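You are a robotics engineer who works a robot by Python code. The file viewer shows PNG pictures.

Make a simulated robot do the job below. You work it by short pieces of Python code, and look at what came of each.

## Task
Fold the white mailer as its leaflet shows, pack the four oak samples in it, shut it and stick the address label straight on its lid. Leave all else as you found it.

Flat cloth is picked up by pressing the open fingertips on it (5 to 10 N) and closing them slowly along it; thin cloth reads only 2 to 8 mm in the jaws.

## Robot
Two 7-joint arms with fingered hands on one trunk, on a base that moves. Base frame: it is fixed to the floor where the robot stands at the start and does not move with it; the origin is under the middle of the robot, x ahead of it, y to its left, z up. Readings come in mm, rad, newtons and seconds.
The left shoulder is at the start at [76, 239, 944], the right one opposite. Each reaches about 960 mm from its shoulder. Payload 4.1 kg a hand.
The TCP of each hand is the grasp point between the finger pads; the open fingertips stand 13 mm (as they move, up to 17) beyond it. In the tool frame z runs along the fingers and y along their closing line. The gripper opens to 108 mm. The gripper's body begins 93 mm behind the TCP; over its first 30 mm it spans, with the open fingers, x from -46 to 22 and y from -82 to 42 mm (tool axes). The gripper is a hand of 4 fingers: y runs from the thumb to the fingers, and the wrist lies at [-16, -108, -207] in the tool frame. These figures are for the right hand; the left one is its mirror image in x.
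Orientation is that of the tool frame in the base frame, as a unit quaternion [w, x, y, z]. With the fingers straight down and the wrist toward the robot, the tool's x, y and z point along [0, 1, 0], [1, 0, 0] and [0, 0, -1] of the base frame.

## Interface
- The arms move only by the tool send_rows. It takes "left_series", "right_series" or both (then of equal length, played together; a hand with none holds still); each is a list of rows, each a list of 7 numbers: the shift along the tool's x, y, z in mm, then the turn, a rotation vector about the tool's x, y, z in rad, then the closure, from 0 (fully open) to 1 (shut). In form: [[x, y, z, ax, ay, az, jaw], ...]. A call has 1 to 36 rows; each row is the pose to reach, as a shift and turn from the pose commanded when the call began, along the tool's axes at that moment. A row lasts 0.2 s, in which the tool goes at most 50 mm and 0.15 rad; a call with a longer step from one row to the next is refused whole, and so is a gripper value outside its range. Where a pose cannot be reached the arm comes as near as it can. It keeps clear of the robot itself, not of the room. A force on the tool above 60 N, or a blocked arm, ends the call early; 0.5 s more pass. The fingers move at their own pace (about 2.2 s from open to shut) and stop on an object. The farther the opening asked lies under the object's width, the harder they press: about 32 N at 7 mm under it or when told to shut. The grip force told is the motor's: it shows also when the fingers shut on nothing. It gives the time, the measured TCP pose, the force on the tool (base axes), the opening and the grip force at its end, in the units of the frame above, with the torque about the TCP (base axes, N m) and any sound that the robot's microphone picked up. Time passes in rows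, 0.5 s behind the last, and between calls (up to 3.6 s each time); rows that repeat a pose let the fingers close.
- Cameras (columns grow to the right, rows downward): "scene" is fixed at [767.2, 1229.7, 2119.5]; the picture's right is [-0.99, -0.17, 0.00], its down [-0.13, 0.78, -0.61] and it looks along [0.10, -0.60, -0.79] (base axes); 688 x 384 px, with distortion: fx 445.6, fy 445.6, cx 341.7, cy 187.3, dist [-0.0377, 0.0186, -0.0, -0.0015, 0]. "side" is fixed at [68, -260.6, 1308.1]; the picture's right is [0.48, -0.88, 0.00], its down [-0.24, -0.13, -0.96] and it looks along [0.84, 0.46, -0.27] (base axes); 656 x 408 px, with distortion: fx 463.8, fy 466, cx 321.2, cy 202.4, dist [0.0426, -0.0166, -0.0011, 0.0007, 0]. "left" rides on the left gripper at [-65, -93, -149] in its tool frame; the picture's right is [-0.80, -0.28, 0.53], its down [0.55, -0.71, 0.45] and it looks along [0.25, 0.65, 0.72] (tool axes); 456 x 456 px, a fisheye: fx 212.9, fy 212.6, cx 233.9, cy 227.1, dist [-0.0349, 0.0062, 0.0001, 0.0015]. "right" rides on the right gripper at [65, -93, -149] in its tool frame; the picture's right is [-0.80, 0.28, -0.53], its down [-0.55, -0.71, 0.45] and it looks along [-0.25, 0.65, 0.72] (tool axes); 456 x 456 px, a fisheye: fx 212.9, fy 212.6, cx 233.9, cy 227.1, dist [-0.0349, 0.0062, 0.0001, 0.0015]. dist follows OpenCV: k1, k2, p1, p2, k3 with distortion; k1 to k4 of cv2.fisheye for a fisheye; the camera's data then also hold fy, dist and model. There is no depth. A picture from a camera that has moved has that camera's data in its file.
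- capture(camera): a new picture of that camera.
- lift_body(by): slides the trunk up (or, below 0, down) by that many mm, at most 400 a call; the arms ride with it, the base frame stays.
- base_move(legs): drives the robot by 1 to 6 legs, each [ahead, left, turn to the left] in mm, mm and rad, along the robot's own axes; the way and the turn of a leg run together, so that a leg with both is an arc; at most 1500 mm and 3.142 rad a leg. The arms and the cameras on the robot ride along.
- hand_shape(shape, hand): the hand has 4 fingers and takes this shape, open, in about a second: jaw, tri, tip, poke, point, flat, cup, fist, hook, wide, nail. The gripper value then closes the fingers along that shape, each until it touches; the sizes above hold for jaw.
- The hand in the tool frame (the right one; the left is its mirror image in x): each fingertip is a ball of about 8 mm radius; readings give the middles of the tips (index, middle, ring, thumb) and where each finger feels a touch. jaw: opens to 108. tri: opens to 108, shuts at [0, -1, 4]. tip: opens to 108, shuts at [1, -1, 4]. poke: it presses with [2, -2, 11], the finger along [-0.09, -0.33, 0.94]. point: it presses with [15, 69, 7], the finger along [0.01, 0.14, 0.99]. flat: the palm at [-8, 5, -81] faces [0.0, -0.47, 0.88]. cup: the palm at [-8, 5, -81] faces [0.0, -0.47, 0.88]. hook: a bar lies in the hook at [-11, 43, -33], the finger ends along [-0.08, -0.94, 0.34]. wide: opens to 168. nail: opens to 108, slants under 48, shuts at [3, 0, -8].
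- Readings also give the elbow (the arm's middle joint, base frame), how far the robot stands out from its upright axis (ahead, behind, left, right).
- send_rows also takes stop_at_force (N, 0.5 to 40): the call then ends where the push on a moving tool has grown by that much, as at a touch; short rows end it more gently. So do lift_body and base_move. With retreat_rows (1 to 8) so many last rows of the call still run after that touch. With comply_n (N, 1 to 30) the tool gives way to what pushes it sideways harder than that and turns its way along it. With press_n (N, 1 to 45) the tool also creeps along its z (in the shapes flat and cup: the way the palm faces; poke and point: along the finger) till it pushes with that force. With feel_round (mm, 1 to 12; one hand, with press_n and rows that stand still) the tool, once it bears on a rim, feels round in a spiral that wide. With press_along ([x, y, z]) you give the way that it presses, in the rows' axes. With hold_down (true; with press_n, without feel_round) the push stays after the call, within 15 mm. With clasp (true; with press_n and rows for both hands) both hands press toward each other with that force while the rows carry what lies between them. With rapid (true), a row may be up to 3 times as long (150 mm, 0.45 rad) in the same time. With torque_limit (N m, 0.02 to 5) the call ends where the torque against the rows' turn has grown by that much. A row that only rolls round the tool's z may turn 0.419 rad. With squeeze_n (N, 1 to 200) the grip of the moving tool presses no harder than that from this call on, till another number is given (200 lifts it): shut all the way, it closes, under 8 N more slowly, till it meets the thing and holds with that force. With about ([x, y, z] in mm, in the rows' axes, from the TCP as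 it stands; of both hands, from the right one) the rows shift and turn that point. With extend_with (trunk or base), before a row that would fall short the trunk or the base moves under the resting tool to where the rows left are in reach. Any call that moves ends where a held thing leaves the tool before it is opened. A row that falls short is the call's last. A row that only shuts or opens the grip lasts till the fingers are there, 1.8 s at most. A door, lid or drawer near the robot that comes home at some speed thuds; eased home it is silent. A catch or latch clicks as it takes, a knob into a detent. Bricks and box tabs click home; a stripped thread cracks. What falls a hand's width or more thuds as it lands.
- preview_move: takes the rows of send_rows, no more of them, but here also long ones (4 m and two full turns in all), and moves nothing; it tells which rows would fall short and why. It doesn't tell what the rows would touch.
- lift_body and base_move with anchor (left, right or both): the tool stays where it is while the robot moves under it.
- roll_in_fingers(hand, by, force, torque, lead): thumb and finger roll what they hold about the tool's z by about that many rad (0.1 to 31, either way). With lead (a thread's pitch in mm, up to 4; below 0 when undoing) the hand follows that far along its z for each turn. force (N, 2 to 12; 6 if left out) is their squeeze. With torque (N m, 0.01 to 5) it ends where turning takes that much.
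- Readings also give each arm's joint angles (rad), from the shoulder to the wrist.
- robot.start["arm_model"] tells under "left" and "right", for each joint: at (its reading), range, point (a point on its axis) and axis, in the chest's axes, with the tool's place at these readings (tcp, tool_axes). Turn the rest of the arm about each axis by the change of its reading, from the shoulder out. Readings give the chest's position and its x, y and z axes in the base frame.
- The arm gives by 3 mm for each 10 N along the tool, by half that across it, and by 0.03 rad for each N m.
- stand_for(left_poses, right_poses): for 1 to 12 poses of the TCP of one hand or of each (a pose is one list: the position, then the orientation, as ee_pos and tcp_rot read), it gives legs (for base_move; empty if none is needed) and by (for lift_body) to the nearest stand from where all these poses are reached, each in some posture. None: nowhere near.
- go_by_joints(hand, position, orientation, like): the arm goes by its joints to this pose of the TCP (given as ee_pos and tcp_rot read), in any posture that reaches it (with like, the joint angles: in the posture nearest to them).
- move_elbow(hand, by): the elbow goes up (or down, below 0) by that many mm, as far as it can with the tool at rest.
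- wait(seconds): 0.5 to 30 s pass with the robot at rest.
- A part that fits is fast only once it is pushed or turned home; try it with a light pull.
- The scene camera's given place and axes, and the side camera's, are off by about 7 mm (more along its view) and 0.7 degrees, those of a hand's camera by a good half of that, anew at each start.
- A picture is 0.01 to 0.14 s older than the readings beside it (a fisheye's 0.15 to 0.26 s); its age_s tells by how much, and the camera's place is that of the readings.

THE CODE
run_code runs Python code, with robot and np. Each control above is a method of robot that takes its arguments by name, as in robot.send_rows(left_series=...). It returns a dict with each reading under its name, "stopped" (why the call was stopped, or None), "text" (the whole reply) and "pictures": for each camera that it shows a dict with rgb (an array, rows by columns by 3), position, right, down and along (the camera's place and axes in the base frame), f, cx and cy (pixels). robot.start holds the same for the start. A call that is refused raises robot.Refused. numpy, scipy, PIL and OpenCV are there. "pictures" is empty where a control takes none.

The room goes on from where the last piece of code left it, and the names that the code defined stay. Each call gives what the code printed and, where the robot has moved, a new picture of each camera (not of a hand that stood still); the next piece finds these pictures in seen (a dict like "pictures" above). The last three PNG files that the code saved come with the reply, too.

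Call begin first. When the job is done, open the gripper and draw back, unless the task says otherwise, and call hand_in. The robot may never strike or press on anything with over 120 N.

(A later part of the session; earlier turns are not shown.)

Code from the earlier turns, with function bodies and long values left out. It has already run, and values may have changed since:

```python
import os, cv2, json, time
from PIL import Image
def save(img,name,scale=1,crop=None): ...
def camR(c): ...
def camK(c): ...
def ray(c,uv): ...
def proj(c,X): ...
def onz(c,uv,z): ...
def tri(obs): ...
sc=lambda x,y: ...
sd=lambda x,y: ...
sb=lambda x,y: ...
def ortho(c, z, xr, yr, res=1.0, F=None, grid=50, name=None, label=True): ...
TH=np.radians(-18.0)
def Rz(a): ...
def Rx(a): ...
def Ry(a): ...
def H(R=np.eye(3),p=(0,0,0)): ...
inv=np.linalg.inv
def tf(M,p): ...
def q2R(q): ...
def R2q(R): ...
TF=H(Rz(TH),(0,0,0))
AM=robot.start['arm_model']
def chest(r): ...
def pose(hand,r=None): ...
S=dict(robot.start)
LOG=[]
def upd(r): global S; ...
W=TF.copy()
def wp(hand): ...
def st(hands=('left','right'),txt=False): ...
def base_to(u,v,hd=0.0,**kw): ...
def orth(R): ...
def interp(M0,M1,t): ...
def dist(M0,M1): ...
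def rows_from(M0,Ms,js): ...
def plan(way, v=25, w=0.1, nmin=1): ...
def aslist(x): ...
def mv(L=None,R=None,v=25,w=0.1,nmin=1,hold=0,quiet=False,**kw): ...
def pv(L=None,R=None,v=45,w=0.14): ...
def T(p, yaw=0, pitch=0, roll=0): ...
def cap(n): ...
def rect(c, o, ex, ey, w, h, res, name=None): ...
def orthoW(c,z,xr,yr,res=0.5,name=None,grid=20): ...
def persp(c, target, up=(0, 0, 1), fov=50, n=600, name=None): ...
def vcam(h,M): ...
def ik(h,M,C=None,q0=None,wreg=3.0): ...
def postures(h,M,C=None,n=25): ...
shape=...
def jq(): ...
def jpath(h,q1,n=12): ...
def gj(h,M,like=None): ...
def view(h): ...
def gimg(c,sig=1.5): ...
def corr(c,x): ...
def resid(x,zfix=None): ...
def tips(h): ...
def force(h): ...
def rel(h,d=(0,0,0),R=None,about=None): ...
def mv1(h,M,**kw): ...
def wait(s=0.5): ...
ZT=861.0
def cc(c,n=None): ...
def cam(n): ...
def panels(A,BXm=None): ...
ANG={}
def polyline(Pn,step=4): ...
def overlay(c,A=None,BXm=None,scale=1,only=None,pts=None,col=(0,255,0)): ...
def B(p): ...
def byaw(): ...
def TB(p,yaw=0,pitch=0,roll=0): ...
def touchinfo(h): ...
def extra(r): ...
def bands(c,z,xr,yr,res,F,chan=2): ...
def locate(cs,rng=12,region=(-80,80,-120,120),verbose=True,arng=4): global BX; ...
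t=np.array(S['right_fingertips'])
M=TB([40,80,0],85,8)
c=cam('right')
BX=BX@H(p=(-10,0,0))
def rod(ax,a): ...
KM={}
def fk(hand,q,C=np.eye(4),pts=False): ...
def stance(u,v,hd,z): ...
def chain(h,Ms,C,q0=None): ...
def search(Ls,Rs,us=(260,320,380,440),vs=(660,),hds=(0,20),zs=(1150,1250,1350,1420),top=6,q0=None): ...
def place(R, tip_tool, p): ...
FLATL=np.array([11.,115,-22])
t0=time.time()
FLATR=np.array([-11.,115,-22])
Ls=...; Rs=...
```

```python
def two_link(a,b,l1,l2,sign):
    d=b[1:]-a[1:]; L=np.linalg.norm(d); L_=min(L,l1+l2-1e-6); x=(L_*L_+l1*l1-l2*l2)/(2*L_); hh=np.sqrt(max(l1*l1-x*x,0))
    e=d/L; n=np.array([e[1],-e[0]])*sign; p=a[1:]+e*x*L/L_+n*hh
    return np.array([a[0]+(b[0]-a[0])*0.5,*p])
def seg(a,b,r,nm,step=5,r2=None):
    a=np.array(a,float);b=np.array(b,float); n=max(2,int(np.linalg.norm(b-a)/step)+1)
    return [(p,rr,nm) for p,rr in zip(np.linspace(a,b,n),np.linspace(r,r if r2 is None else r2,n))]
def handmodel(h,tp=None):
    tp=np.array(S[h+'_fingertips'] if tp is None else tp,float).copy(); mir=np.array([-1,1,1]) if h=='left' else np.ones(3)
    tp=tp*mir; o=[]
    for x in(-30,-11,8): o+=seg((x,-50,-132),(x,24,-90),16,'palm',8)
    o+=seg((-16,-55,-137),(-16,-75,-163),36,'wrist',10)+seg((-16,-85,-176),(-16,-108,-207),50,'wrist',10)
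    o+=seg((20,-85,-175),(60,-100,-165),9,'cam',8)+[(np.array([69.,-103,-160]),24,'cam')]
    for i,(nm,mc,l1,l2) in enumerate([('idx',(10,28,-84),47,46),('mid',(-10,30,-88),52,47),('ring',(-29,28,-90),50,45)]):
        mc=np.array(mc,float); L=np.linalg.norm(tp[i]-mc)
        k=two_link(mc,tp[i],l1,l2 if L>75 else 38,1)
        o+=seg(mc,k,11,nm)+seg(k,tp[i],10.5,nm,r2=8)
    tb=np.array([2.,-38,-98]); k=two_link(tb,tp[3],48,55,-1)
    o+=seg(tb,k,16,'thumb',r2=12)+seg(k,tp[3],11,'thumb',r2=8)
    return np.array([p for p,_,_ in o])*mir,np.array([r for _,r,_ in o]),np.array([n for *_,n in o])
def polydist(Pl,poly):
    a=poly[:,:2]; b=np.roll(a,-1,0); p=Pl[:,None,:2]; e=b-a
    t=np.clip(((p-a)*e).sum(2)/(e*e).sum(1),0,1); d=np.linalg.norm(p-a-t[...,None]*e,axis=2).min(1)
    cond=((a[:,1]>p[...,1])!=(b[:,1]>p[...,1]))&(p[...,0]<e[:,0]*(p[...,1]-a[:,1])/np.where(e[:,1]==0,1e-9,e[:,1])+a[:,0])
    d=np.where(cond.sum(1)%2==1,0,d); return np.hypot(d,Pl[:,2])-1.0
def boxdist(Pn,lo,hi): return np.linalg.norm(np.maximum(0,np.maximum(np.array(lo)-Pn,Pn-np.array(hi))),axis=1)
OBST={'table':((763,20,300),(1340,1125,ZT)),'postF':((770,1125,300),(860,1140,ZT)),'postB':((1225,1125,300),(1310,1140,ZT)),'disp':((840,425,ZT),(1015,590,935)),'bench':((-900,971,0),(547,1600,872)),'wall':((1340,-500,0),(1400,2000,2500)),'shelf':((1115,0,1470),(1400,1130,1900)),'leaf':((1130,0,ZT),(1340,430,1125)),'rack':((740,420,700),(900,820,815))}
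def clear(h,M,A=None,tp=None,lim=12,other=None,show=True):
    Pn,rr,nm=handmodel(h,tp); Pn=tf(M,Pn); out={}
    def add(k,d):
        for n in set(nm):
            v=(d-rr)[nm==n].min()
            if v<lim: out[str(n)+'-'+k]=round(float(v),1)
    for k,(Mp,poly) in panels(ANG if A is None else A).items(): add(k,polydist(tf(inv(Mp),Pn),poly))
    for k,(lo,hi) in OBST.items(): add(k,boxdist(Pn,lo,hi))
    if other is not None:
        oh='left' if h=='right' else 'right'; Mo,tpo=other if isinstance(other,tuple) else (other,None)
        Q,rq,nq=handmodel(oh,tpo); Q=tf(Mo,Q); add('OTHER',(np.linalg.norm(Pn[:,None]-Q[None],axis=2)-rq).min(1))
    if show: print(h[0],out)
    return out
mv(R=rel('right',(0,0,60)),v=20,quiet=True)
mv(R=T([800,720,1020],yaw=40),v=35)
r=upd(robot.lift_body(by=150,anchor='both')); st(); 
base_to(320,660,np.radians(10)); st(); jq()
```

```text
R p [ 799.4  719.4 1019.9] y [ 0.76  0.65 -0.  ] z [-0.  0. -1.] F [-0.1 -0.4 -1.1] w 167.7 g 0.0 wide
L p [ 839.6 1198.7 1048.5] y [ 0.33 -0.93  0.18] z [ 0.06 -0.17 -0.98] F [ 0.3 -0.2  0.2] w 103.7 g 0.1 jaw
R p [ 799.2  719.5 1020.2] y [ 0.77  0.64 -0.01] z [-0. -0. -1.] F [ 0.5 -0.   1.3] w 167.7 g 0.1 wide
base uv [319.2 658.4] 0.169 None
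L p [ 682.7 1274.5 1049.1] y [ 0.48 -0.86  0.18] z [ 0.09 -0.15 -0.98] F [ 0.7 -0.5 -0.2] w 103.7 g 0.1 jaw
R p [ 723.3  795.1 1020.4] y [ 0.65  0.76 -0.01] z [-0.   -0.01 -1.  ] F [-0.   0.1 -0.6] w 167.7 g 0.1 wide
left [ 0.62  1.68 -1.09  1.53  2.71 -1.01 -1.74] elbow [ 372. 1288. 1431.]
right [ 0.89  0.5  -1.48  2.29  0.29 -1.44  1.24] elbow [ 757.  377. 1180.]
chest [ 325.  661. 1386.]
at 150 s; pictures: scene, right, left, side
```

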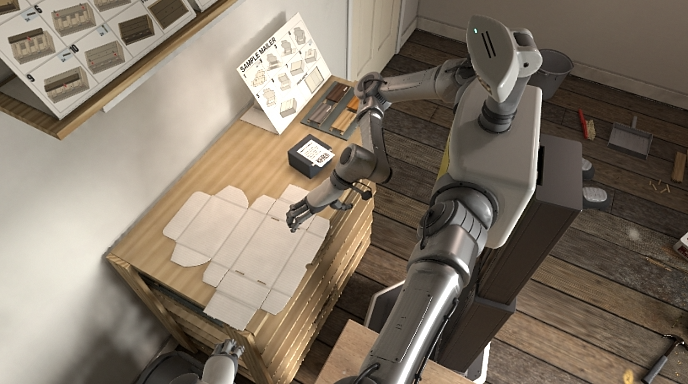

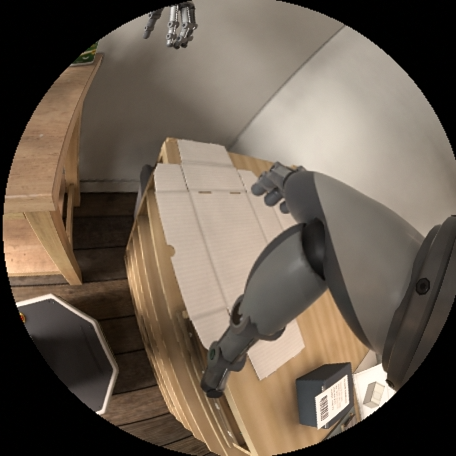

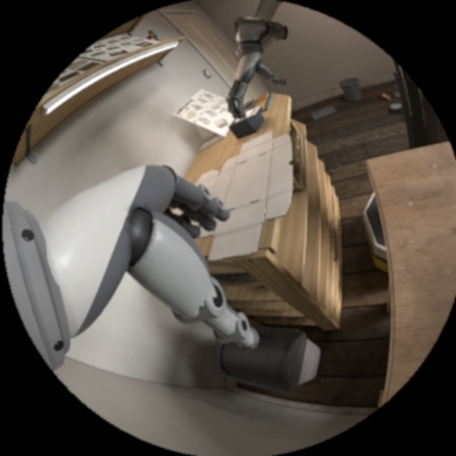

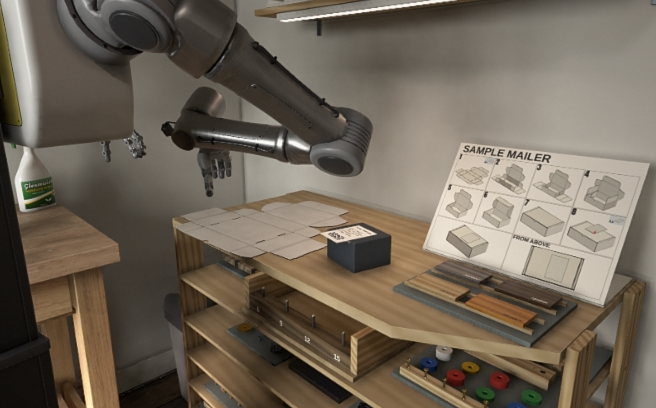

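```python
mv(R=T([660,800,980],yaw=28),v=30,quiet=True); shape('right','flat')
mv(L=T([860,1000,1020],yaw=-80),v=35,quiet=True); shape('left','jaw'); wait(2)
print(S['right_fingertips'],S['left_fingertips'])
locate([cam('right'),cam('left')])
def holddown(h,M,f=15,ztop=2.0,keep=True):
    t=np.array(S[h+'_fingertips']); M=M.copy(); M[2,3]+=ZT+ztop+9+7-tf(M,t)[:,2].min()
    mv1(h,[H(M[:3,:3],M[:3,3]+[0,0,max(20,min(90,wp(h)[2,3]-M[2,3]))]),M],v=20,quiet=True)
    mv1(h,rel(h,(0,0,-14)),v=1.5,stop_at_force=3,quiet=True)
    return mv1(h,wp(h),nmin=6,press_n=f,hold_down=keep)
holddown('left',TB([25,0,0],-88,1.5),15)
FLATR=np.array(S['right_fingertips'][1])
RF=T([0,0,0],22,5)[:3,:3]
M=BX@place(RF,FLATR,[-175,40,-22]); clear('right',M,lim=30,other=wp('left'))
M2=BX@place(RF,FLATR,[-131,40,-22]); clear('right',M2,lim=30,other=wp('left')); print(tf(M2,np.array(S['right_fingertips'])))
pv(R=[M,M2]); jq()
```

```text
[[12.6, 103.7, -26.7], [-10.8, 114.7, -21.2], [-35.4, 105.0, -26.5], [14.8, 53.0, -30.1]] [[-9.1, 62.1, 3.4], [9.9, 61.6, 3.6], [27.8, 62.1, 0.0], [7.2, -60.7, 1.5]]
locate shift [-3.9 -0.8  0.1] score 0.49 -> BX [877.  879.2] 2.96
L p [902.6 879.5 873.3] y [ 0.09 -1.    0.04] z [ 0.01 -0.03 -1.  ] F [-2.3  2.6 15.1] w 102.3 g 0.1 jaw
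   left_mean force : [-0.46, 1.96, 12.6]
   left_still pressing with : 15
   left_touch : [None, [10.5, 64.2, 11.5], None, [6.3, -66.2, 8.1]]
   right_mean force : [0.14, 0.07, 0.21]
r {'ring-F': 27.3, 'mid-F': 29.7}
r {'ring-F': -2.2, 'idx-F': 9.6, 'mid-F': 1.1, 'ring-table': 9.6, 'mid-table': 10.8}
[[723.908 928.762 843.52 ]
 [744.152 912.374 839.   ]
 [745.353 885.799 843.434]
 [676.921 909.318 842.489]]
every row is in reach
right fingertips at the last pose, as now bent (base frame): [[975.0, 659.0, 843.0], [990.0, 636.0, 838.0], [982.0, 611.0, 842.0], [925.0, 654.0, 842.0]]
left [ 0.98  0.72 -1.37  1.42  1.87 -0.76 -1.1 ] elbow [ 637. 1133. 1246.]
right [ 0.71  0.28 -1.6   2.24  0.02 -1.83  1.55] elbow [ 702.  434. 1101.]
chest [ 325.  659. 1384.]
at 165 s; pictures: scene, right, left, side
```

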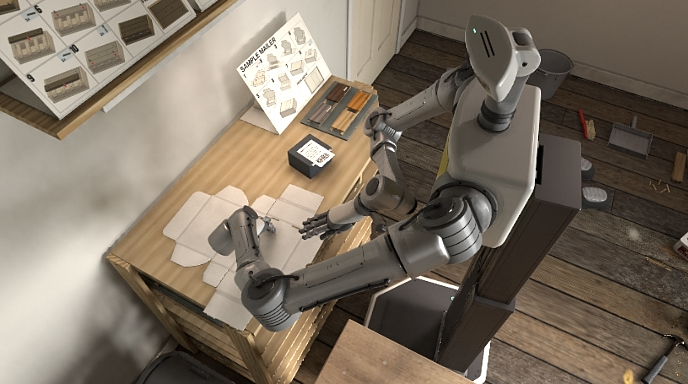

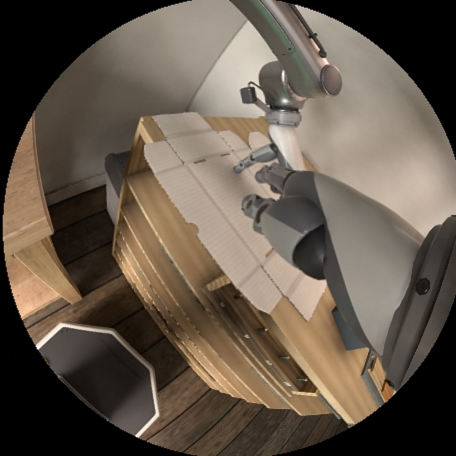

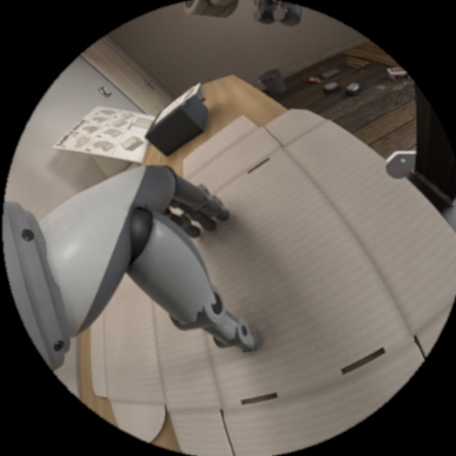

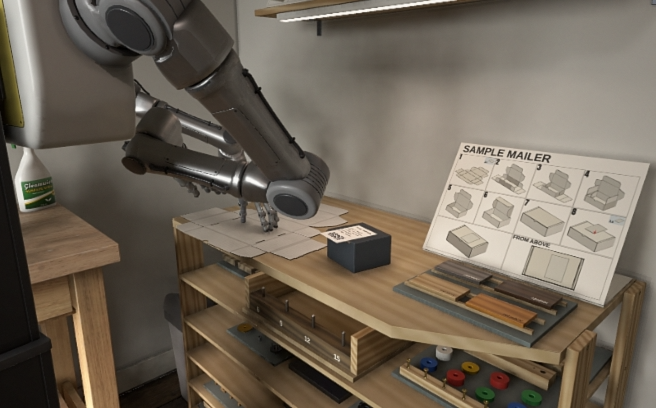

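```python
Bk=BX.copy()
for n in('left','right'):
    BX=Bk.copy(); locate(cam(n))
BX=Bk.copy()
try:
    r=upd(robot.move_elbow(hand='right',by=80)); jq()
except robot.Refused as e: print(e)
mv(R=BX@place(RF,FLATR,[-185,40,40]),v=25); jq()
mv(R=BX@place(RF,FLATR,[-175,40,-26]),v=15); jq()
c=cam('right'); Image.fromarray(np.hstack([overlay(c,scale=2,pts=tips('right')),overlay(cam('left'),scale=2,pts=np.r_[tips('left'),tips('right')])])).save('a.png')
```

```text
locate shift [-2.3 -1.   0.2] score 0.82 -> BX [874.8 878.1] 3.13
locate shift [-0.1 -0.9 -0.2] score 0.73 -> BX [877.  878.3] 2.76
left [ 0.98  0.72 -1.37  1.42  1.87 -0.76 -1.1 ] elbow [ 641. 1133. 1247.]
right [ 1.01  0.3  -1.81  2.28  0.19 -1.76  1.9 ] elbow [ 773.  460. 1186.]
chest [ 325.  659. 1385.]
R p [585.9 873.6 868.1] y [0.9  0.42 0.08] z [ 0.07  0.04 -1.  ] F [-0.6 -0.1 -0.1] w 103.8 g 0.0 flat
   left_still pressing with : 15
   left_touch : [None, [9.3, 63.5, 13.6], None, [4.9, -66.7, 8.2]]
  off target right 3.3 0.005
left [ 0.98  0.72 -1.36  1.42  1.87 -0.76 -1.11] elbow [ 639. 1133. 1246.]
right [ 0.84 -0.01 -2.    1.83  0.02 -1.73  2.04] elbow [ 691.  546. 1113.]
chest [ 325.  661. 1385.]
R p [593.8 871.2 805.7] y [0.9  0.42 0.09] z [ 0.08  0.04 -1.  ] F [-0.3 -1.8 -1. ] w 103.8 g 0.1 flat
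   left_still pressing with : 15
   left_touch : [None, [8.5, 63.6, 11.6], None, [5.1, -67.7, 7.9]]
left [ 0.98  0.72 -1.37  1.41  1.87 -0.76 -1.1 ] elbow [ 643. 1132. 1248.]
right [ 0.79 -0.02 -2.08  1.65 -0.03 -1.57  2.1 ] elbow [ 676.  543. 1103.]
chest [ 323.  659. 1386.]
at 171 s; pictures: scene, right, side, a.png
```

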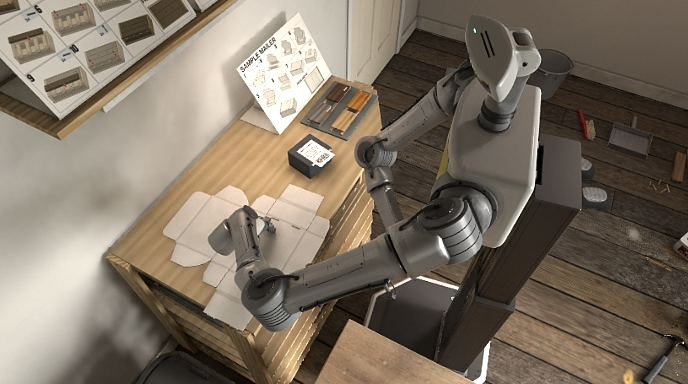

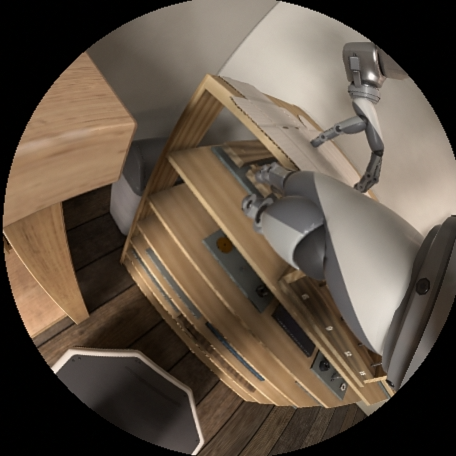

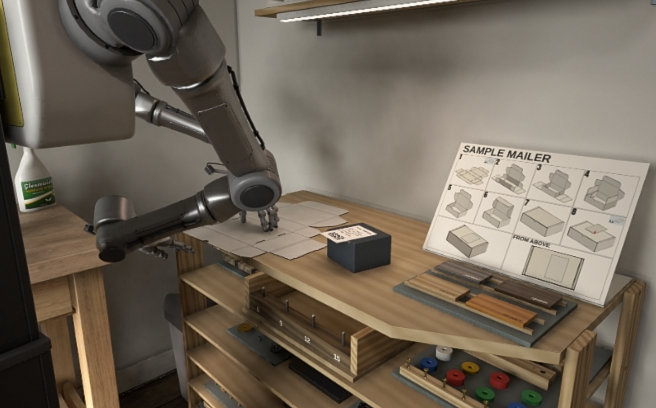

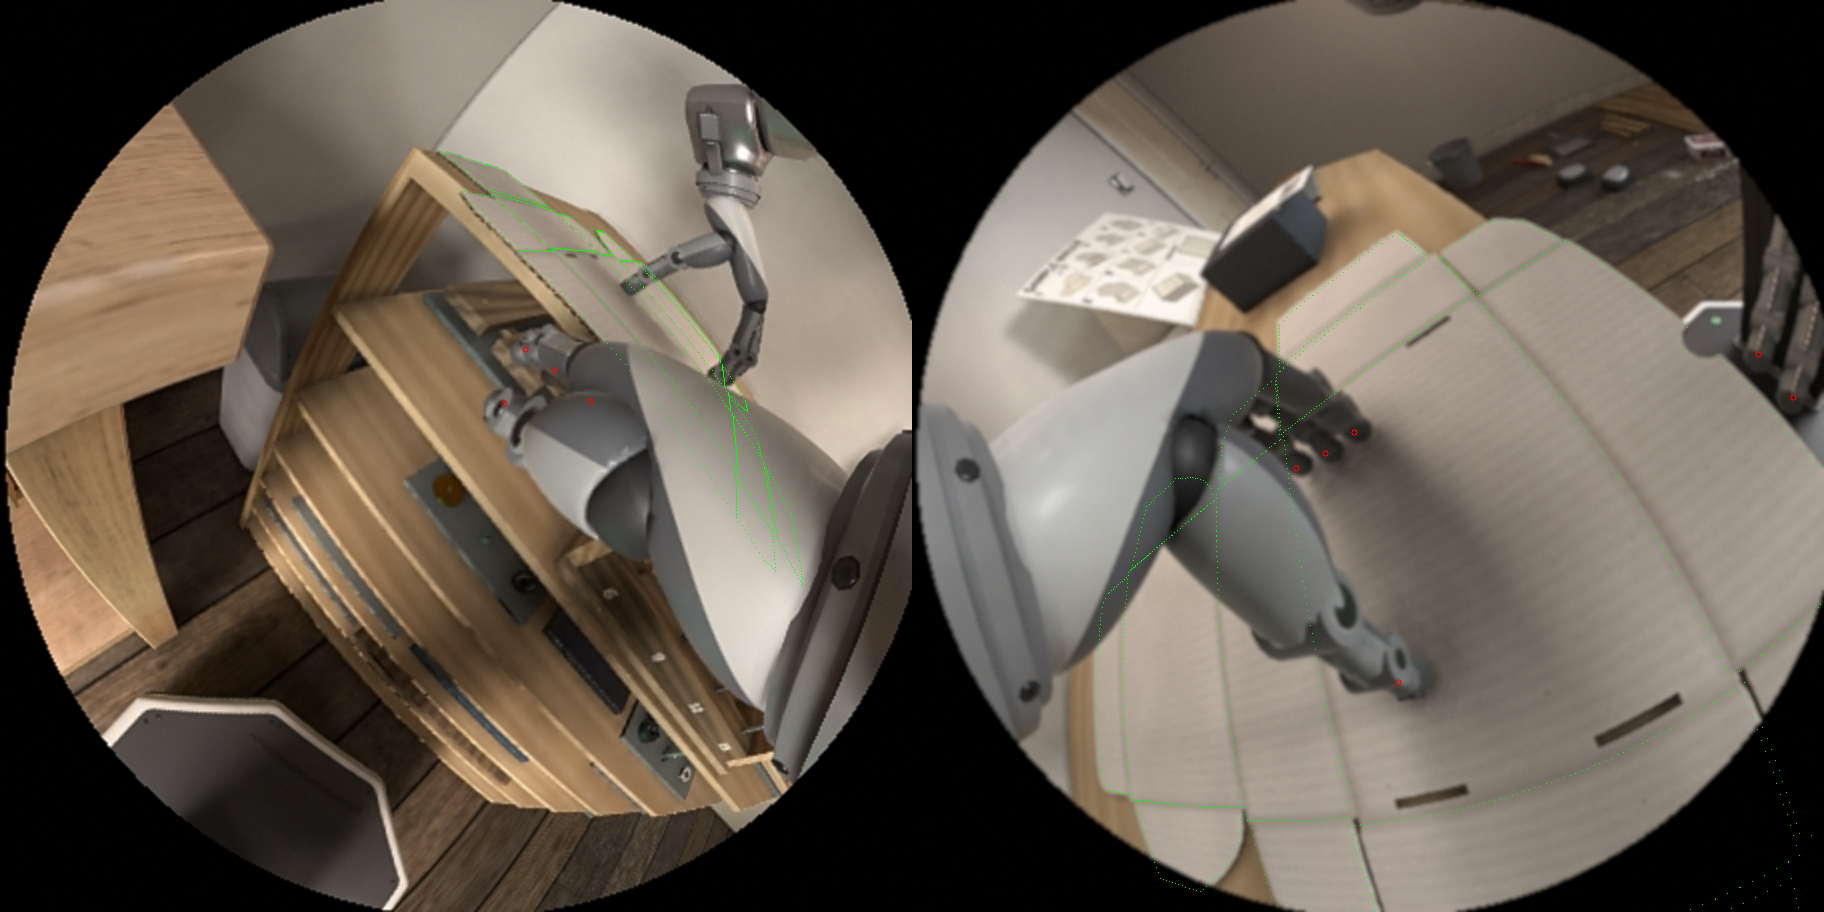

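```python
BX=H(Rz(np.radians(2.9)),[876.3,878.3,ZT])
def fpath(th,r=56,off=9.5,y=40):
    t=np.radians(th); return np.array([-74-r*np.cos(t)-off*np.sin(t),y,1+r*np.sin(t)-off*np.cos(t)])
def mforce(h):
    r=wait(1.0); f=np.array(r.get(h+'_mean force',r[h+'_force']))@W[:3,:3]; return f@BX[:3,:3]
mv(R=BX@place(RF,FLATR,[-131,40,-24]),v=10,stop_at_force=5)
f0=mforce('right'); print('f0',f0)
for th in (15,30,50,70):
    prev={15:0,30:15,50:30,70:50}[th]
    mv(R=[BX@place(RF,FLATR,fpath(t)) for t in np.linspace(prev,th,3)[1:]],v=5,stop_at_force=10,quiet=True)
    print(th,mforce('right')-f0,LOG[-1].get('right_touch'),LOG[-2]['stopped'])
ANG['F']=70; c1=cam('left'); c2=cam('right')
mv(R=BX@place(RF,FLATR,[-165,40,20]),v=8,quiet=True); wait(1)
c3=cam('left'); c4=cam('right')
Image.fromarray(np.vstack([np.hstack([overlay(c1,scale=1.7),overlay(c2,scale=1.7)]),np.hstack([overlay(c3,scale=1.7),overlay(c4,scale=1.7)])])).save('a.png')
```

```text
R p [636.  873.7 806.3] y [0.9  0.42 0.09] z [ 0.08  0.04 -1.  ] F [-1.   0.5 -0.9] w 103.8 g 0.0 flat
   left_still pressing with : 15
   left_touch : [None, [8.7, 64.0, 11.8], None, [4.8, -66.7, 7.8]]
   right_touch : [None, None, [-32.1, 94.7, -45.7], None]
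f0 [-1.109 -0.496 -0.57 ]
15 [-0.864 -0.213 -2.32 ] [None, [-12.8, 105.8, -40.1], None, None] None
30 [-1.096 -0.047 -2.21 ] [None, [-13.9, 110.2, -40.6], None, None] None
50 [-2.104 -0.071 -2.56 ] [None, [-16.9, 121.0, -32.5], [-40.1, 110.1, -35.5], None] None
70 [-2.77   1.707 -2.83 ] [None, [-16.2, 123.1, -20.3], [-39.5, 111.8, -24.5], None] None
at 191 s; pictures: scene, right, side, a.png
```

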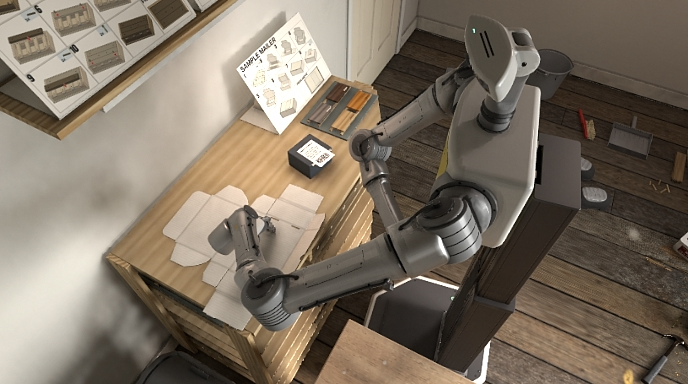

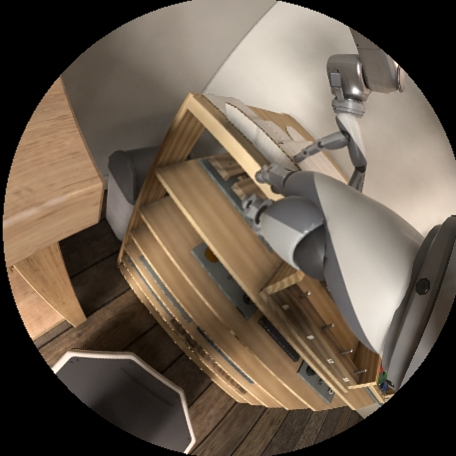

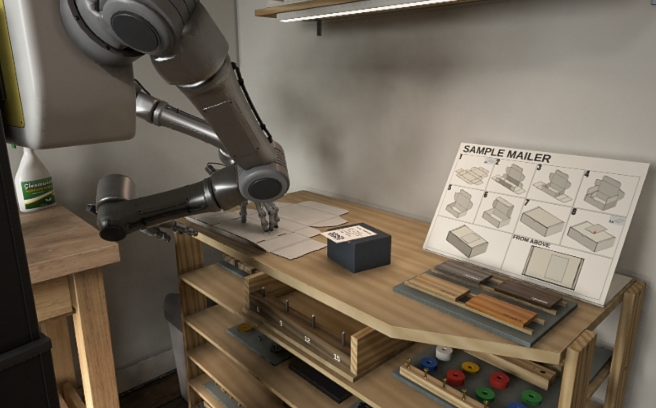

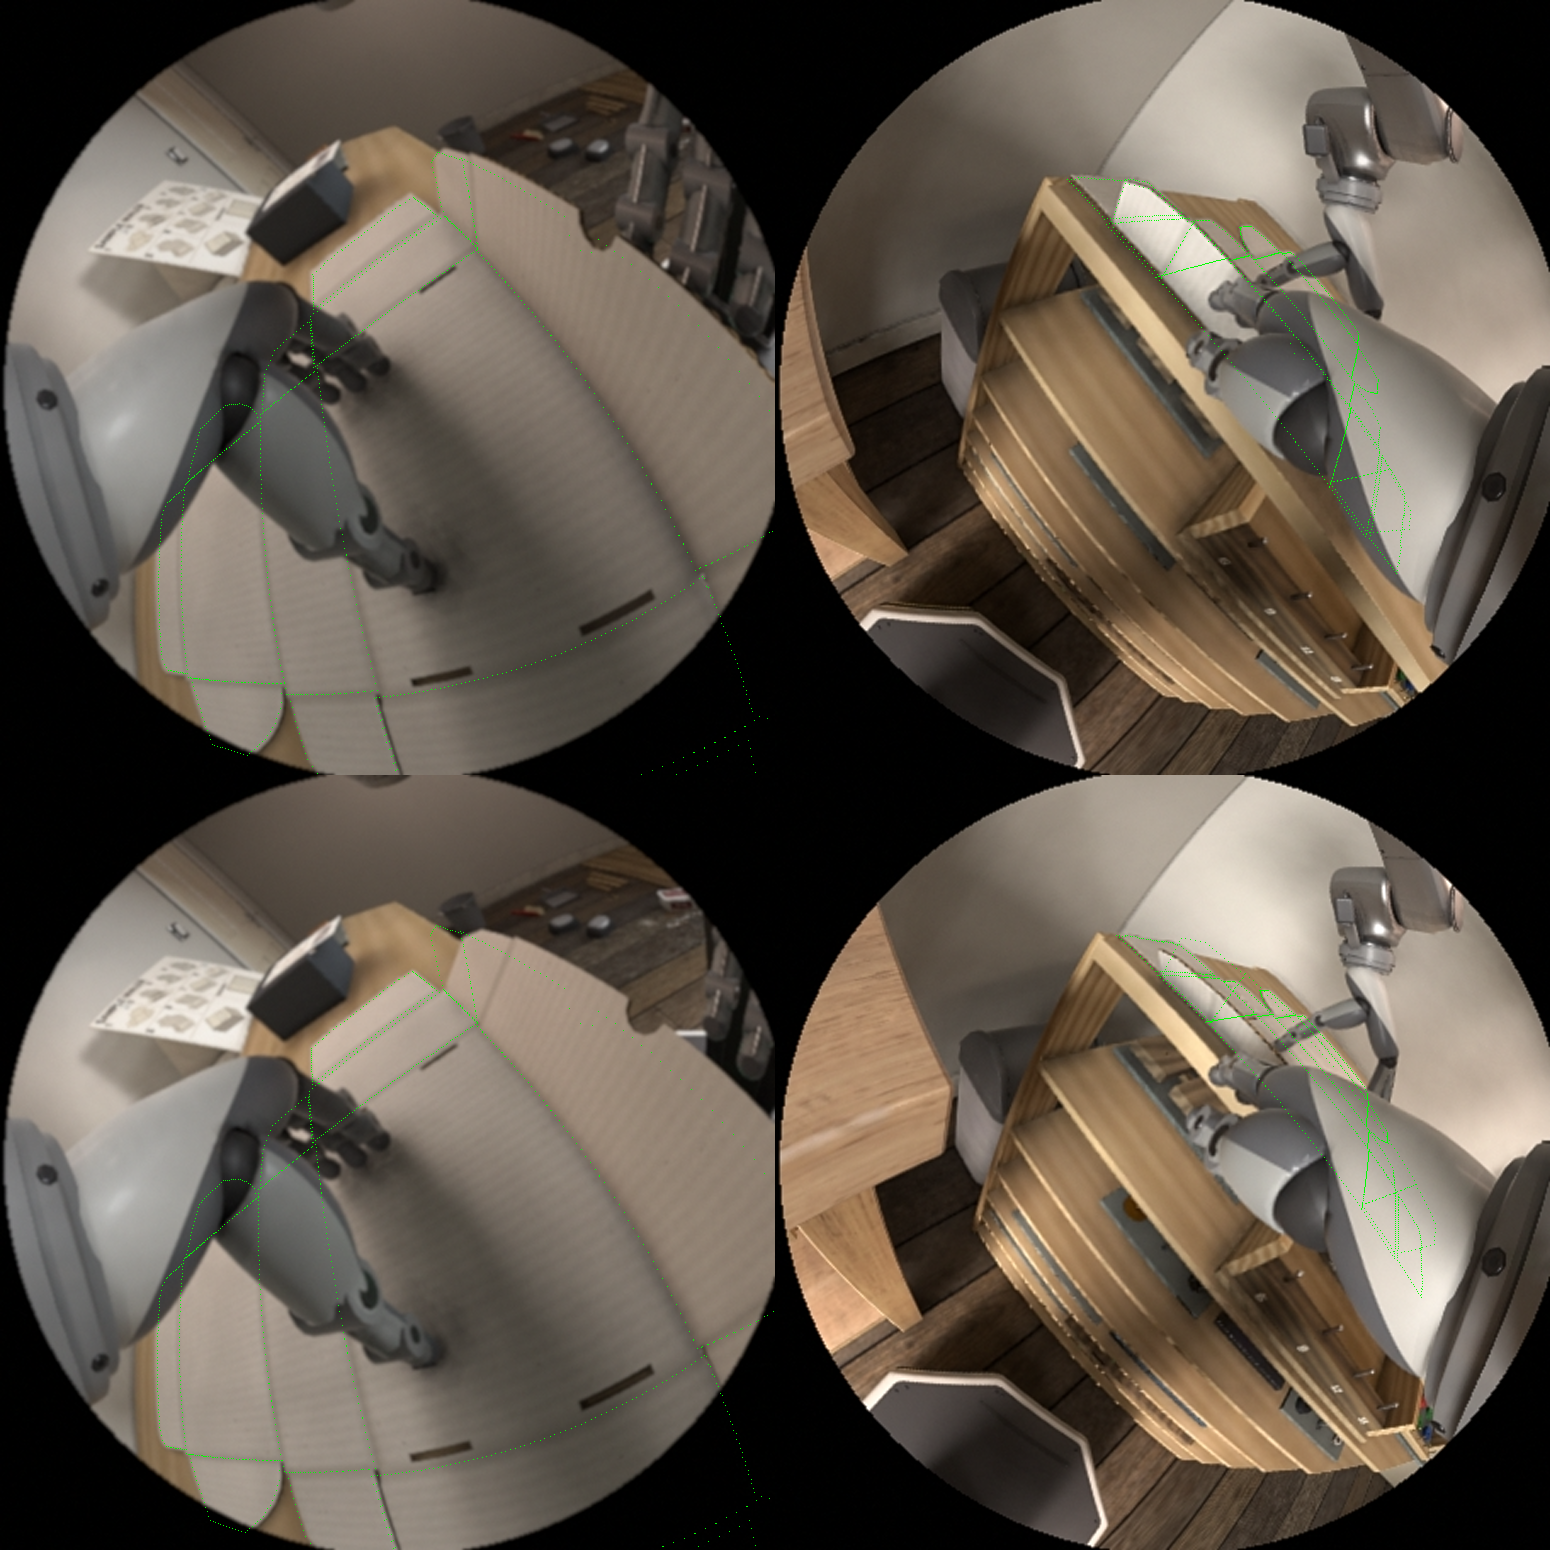

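```python
KIDS={'F':['F','eFL','eFR'],'K':['K','eKL','eKR','lid','wL','wR','tuck'],'lid':['lid','wL','wR','tuck'],'oL':['oL','iL'],'oR':['oR','iR'],'sL':['iL'],'sR':['iR']}
def prep(c):
    if 'gx' not in c:
        g=np.log(c['rgb'].astype(np.float32)+10); g=cv2.GaussianBlur(g,(0,0),0.9)
        c['gx']=cv2.Sobel(g,cv2.CV_32F,1,0)/8; c['gy']=cv2.Sobel(g,cv2.CV_32F,0,1)/8
    return c
def edgescore(cs,A,ks,BXm=None):
    Pp=panels(A,BXm); X=[];Tn=[]
    for k in ks:
        M,poly=Pp[k]
        for i in range(len(poly)):
            a,b=poly[i],poly[(i+1)%len(poly)]
            if k!='base' and abs(a[0])<1e-6 and abs(b[0])<1e-6: continue
            L=np.linalg.norm(b-a); n=max(1,int(L/4)); p=a+(b-a)*((np.arange(n)+.5)/n)[:,None]
            X.append(tf(W@M,p)); Tn.append(tf(W@M,p+(b-a)/L))
    X=np.vstack(X);Tn=np.vstack(Tn); s=0
    for c in cs:
        prep(c); uv=proj(c,X); d=proj(c,Tn)-uv; d/=np.linalg.norm(d,axis=1)[:,None]+1e-9
        hh,ww=c['rgb'].shape[:2]; ok=(uv[:,0]>2)&(uv[:,0]<ww-3)&(uv[:,1]>2)&(uv[:,1]<hh-3)
        if c['model']=='fisheye': ok&=np.hypot(uv[:,0]-c['cx'],uv[:,1]-c['cy'])<224
        if not ok.any(): continue
        m=uv[ok].astype(np.float32)[None]; gx=cv2.remap(c['gx'],m[...,0],m[...,1],cv2.INTER_LINEAR)[0]; gy=cv2.remap(c['gy'],m[...,0],m[...,1],cv2.INTER_LINEAR)[0]
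        d=d[ok]; gn=np.linalg.norm(-gx*d[:,1:2]+gy*d[:,0:1],axis=1); gt=np.linalg.norm(gx*d[:,0:1]+gy*d[:,1:2],axis=1)
        s+=np.tanh(np.maximum(gn-2*gt,0)/0.08).sum()/len(X)
    return s
def fitang(cs,k,lo=-5,hi=150,ks=None,setit=True,step=1.0):
    if not isinstance(cs,list): cs=[cs]
    th=np.arange(lo,hi,step); s=np.array([edgescore(cs,{**ANG,k:t},ks or KIDS.get(k,[k])) for t in th])
    pk=[i for i in range(len(s)) if s[i]==s[max(0,i-3):i+4].max()]; pk.sort(key=lambda i:-s[i])
    print(k,[(float(th[i]),round(float(s[i]),2)) for i in pk[:4]])
    if setit: ANG[k]=float(th[pk[0]])
for c in(c1,c2,c3,c4): fitang(c,'F')
```

```text
F [(64.0, 0.34), (9.0, 0.23), (101.0, 0.21), (22.0, 0.12)]
F [(36.0, 0.36), (70.0, 0.35), (3.0, 0.31), (19.0, 0.3)]
F [(41.0, 0.39), (36.0, 0.38), (101.0, 0.16), (74.0, 0.07)]
F [(24.0, 0.38), (39.0, 0.29), (12.0, 0.29), (-5.0, 0.27)]
at 191 s; pictures: none, as the robot has not moved
```

```python
for th in (100,125): clear('right',BX@place(RF,FLATR,fpath(th)),{**ANG,'F':th},lim=25,other=wp('left'))
mv(R=[BX@place(RF,FLATR,fpath(t)) for t in (40,55,70,85,95,105,115,122)],v=6,stop_at_force=10)
print(mforce('right')-f0)
c1=cam('left'); c2=cam('right'); fitang(c1,'F',90,150); i1=overlay(c1,scale=1.7); i2=overlay(c2,scale=1.7)
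mv(R=[BX@place(RF,FLATR,fpath(t)) for t in (110,95,80)]+[BX@place(RF,FLATR,[-130,40,60])],v=8,quiet=True); wait(1)
c3=cam('left'); c4=cam('right'); fitang(c3,'F',50,130); 
wait(20); c5=cam('left'); fitang(c5,'F',50,130)
Image.fromarray(np.vstack([np.hstack([i1,i2]),np.hstack([overlay(c5,scale=1.7),overlay(c4,scale=1.7)])])).save('a.png')
```

```text
r {'ring-F': 1.4, 'idx-F': 20.3, 'mid-F': -0.1}
r {'ring-F': 3.1, 'idx-F': 18.9, 'mid-F': 0.1}
R p [714.4 878.  883.9] y [0.91 0.41 0.09] z [ 0.08  0.04 -1.  ] F [-3.   0.1  0.4] w 103.8 g 0.1 flat
   left_still pressing with : 15
   left_touch : [None, [9.2, 64.0, 12.4], None, [4.2, -67.0, 8.5]]
   right_touch : [None, [-15.8, 121.3, -20.0], None, None]
[-2.325  0.326  0.94 ]
F [(119.0, 0.4), (100.0, 0.33), (107.0, 0.14), (133.0, 0.07)]
F [(85.0, 0.38), (102.0, 0.24), (54.0, 0.08), (63.0, 0.06)]
F [(85.0, 0.37), (102.0, 0.24), (56.0, 0.08), (127.0, 0.06)]
at 225 s; pictures: scene, right, side, a.png
```

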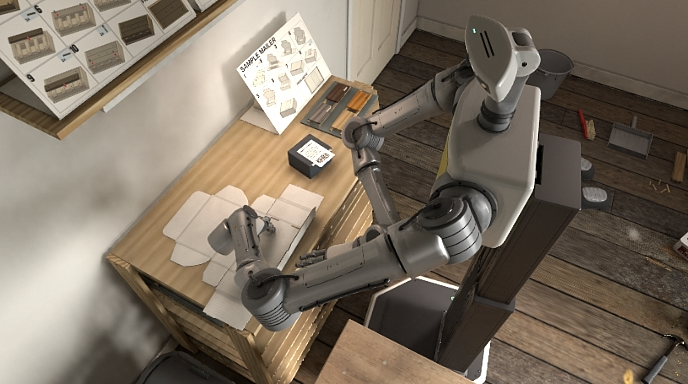

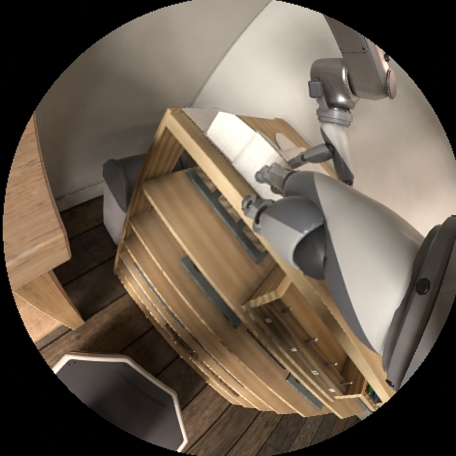

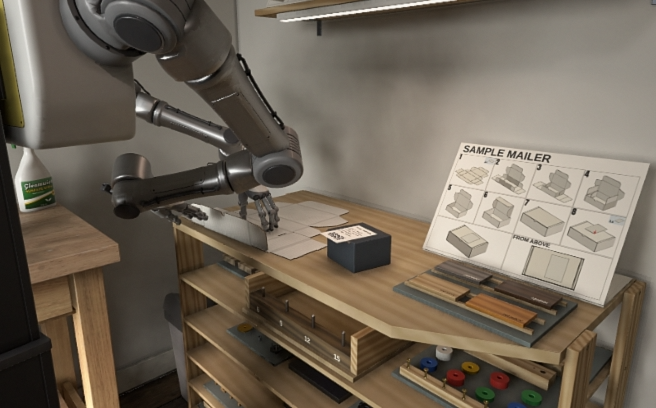

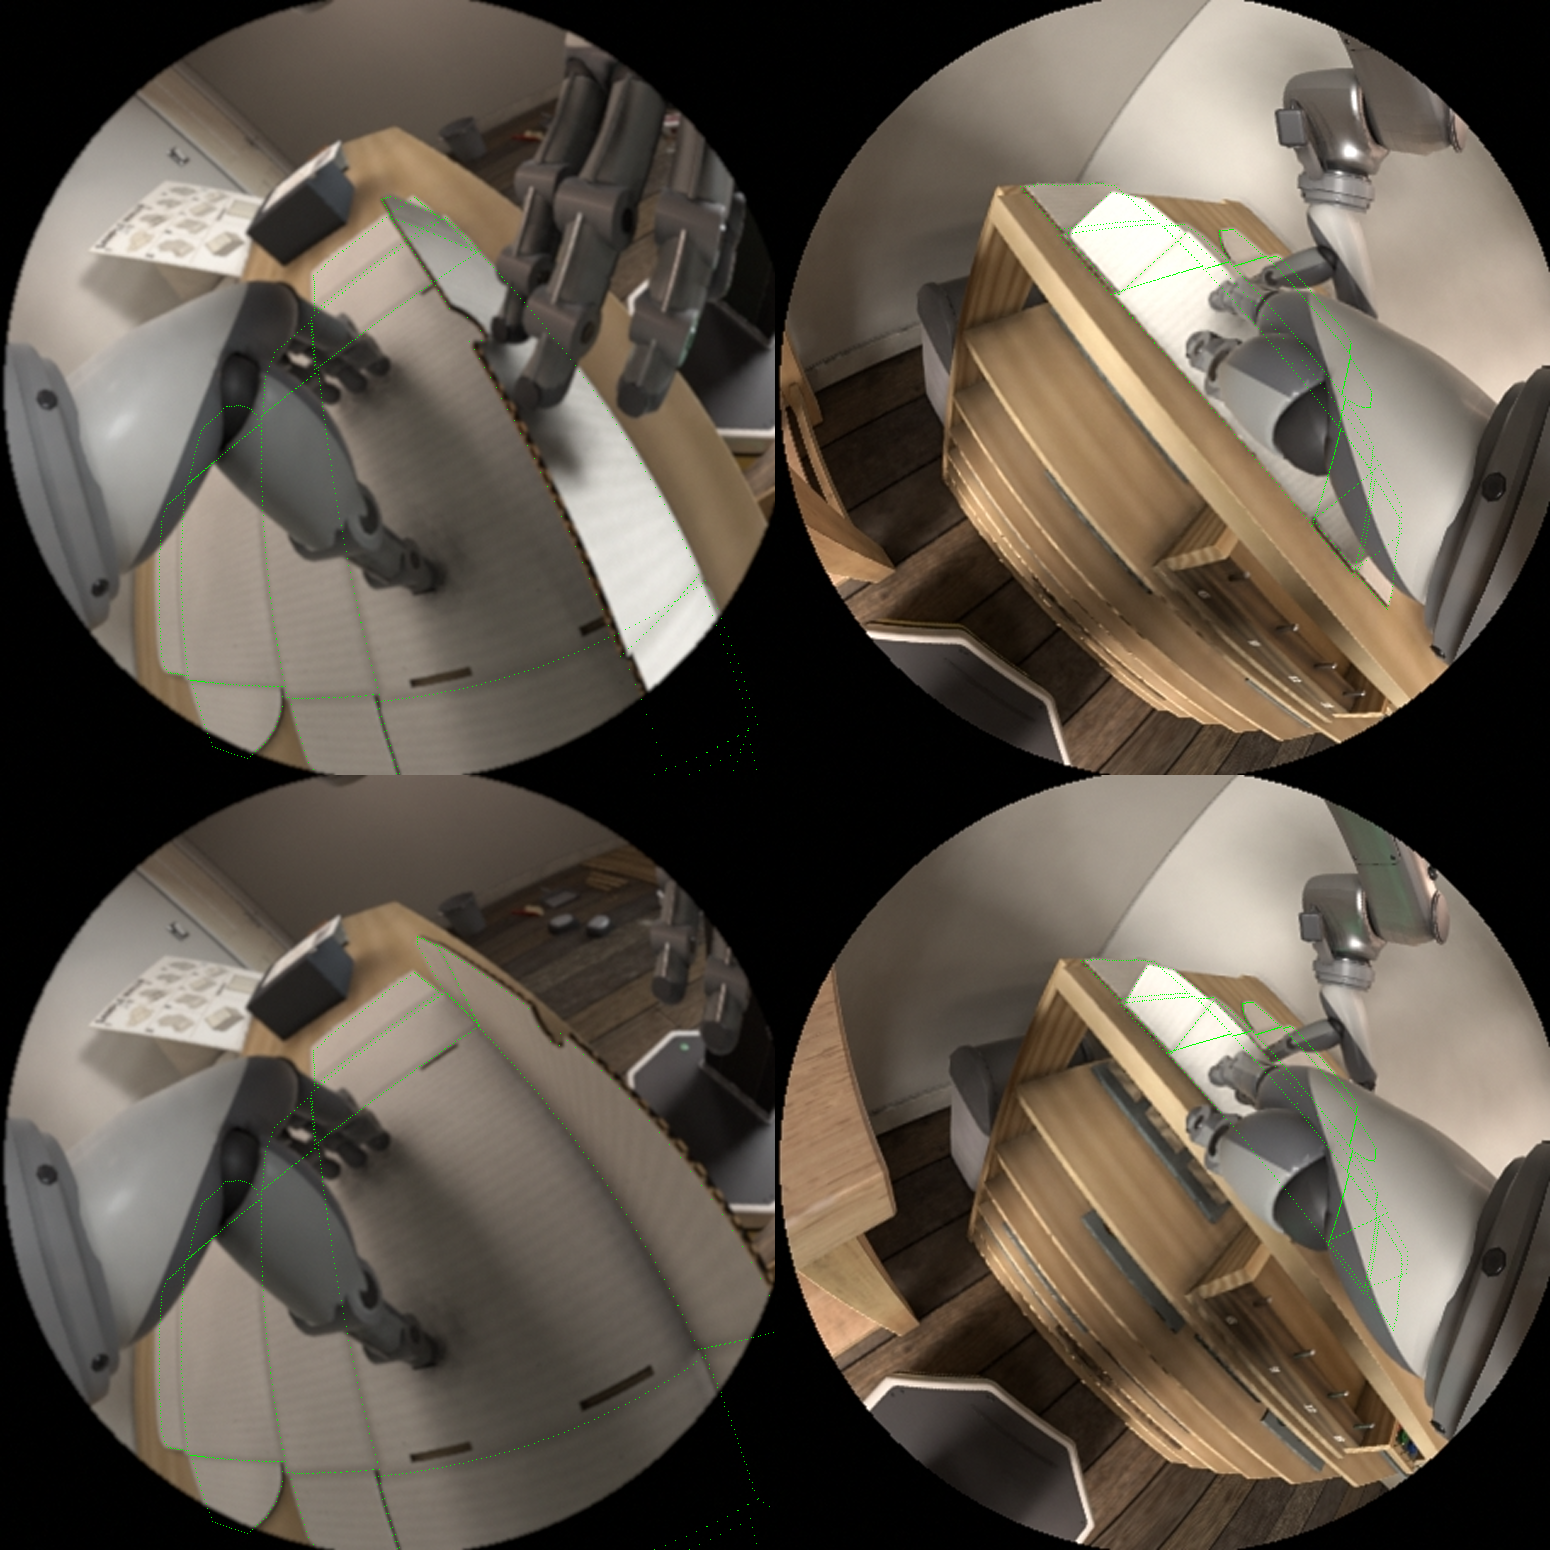

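```python
mv(R=[BX@place(RF,FLATR,fpath(t)) for t in (80,95,105,115,122,127.5)],v=6,stop_at_force=10)
c1=cam('left'); fitang(c1,'F',105,150)
mv(R=[BX@place(RF,FLATR,fpath(t)) for t in (115,100,85)]+[BX@place(RF,FLATR,[-125,40,75])],v=8,quiet=True); wait(1)
c3=cam('left'); fitang(c3,'F',70,99); locate(c3)
mv(R=BX@place(RF,FLATR,[-125,0,150]),v=20,quiet=True)
mv(L=rel('left',(0,0,110)),v=20,quiet=True)
mv(L=T([860,1150,1050],yaw=-75),v=35,quiet=True)
shape('right','jaw'); 
mv(R=TB([-74,-30,130],0,0),v=30); jq()
cs=[cam('right'),cam('left')]; locate(cs[0]); fitang(cs,'F',70,110)
Image.fromarray(np.hstack([overlay(c,scale=1.8) for c in cs])).save('a.png')
```

```text
R p [719.7 878.7 881.9] y [0.9  0.42 0.09] z [ 0.08  0.03 -1.  ] F [-3.4 -0.3 -0.8] w 103.8 g 0.1 flat
   left_still pressing with : 15
   left_touch : [None, [8.5, 64.5, 13.0], None, [4.7, -66.6, 7.6]]
   right_touch : [None, [-16.6, 123.0, -20.1], None, None]
F [(122.0, 0.4), (110.0, 0.12), (105.0, 0.12), (135.0, 0.07)]
F [(90.0, 0.4), (98.0, 0.17), (78.0, 0.15)]
locate shift [ 1.  -1.9  0.4] score 0.61 -> BX [877.4 876.4] 3.34
R p [805.8 840.8 991.3] y [1.   0.06 0.  ] z [ 0.   -0.01 -1.  ] F [0.1 0.7 0.3] w 104.1 g 0.1 jaw
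left [ 1.01  1.28 -1.18  1.52  2.18 -1.07 -1.27] elbow [ 517. 1258. 1374.]
right [ 1.05  0.26 -1.54  1.92  0.4  -1.78  1.96] elbow [ 776.  485. 1202.]
chest [ 327.  660. 1385.]
locate shift [ 4.2  2.7 -0.7] score 0.48 -> BX [881.5 879.3] 2.68
F [(86.0, 1.11), (72.0, 0.87), (81.0, 0.74)]
at 246 s; pictures: scene, right, left, side, a.png
```

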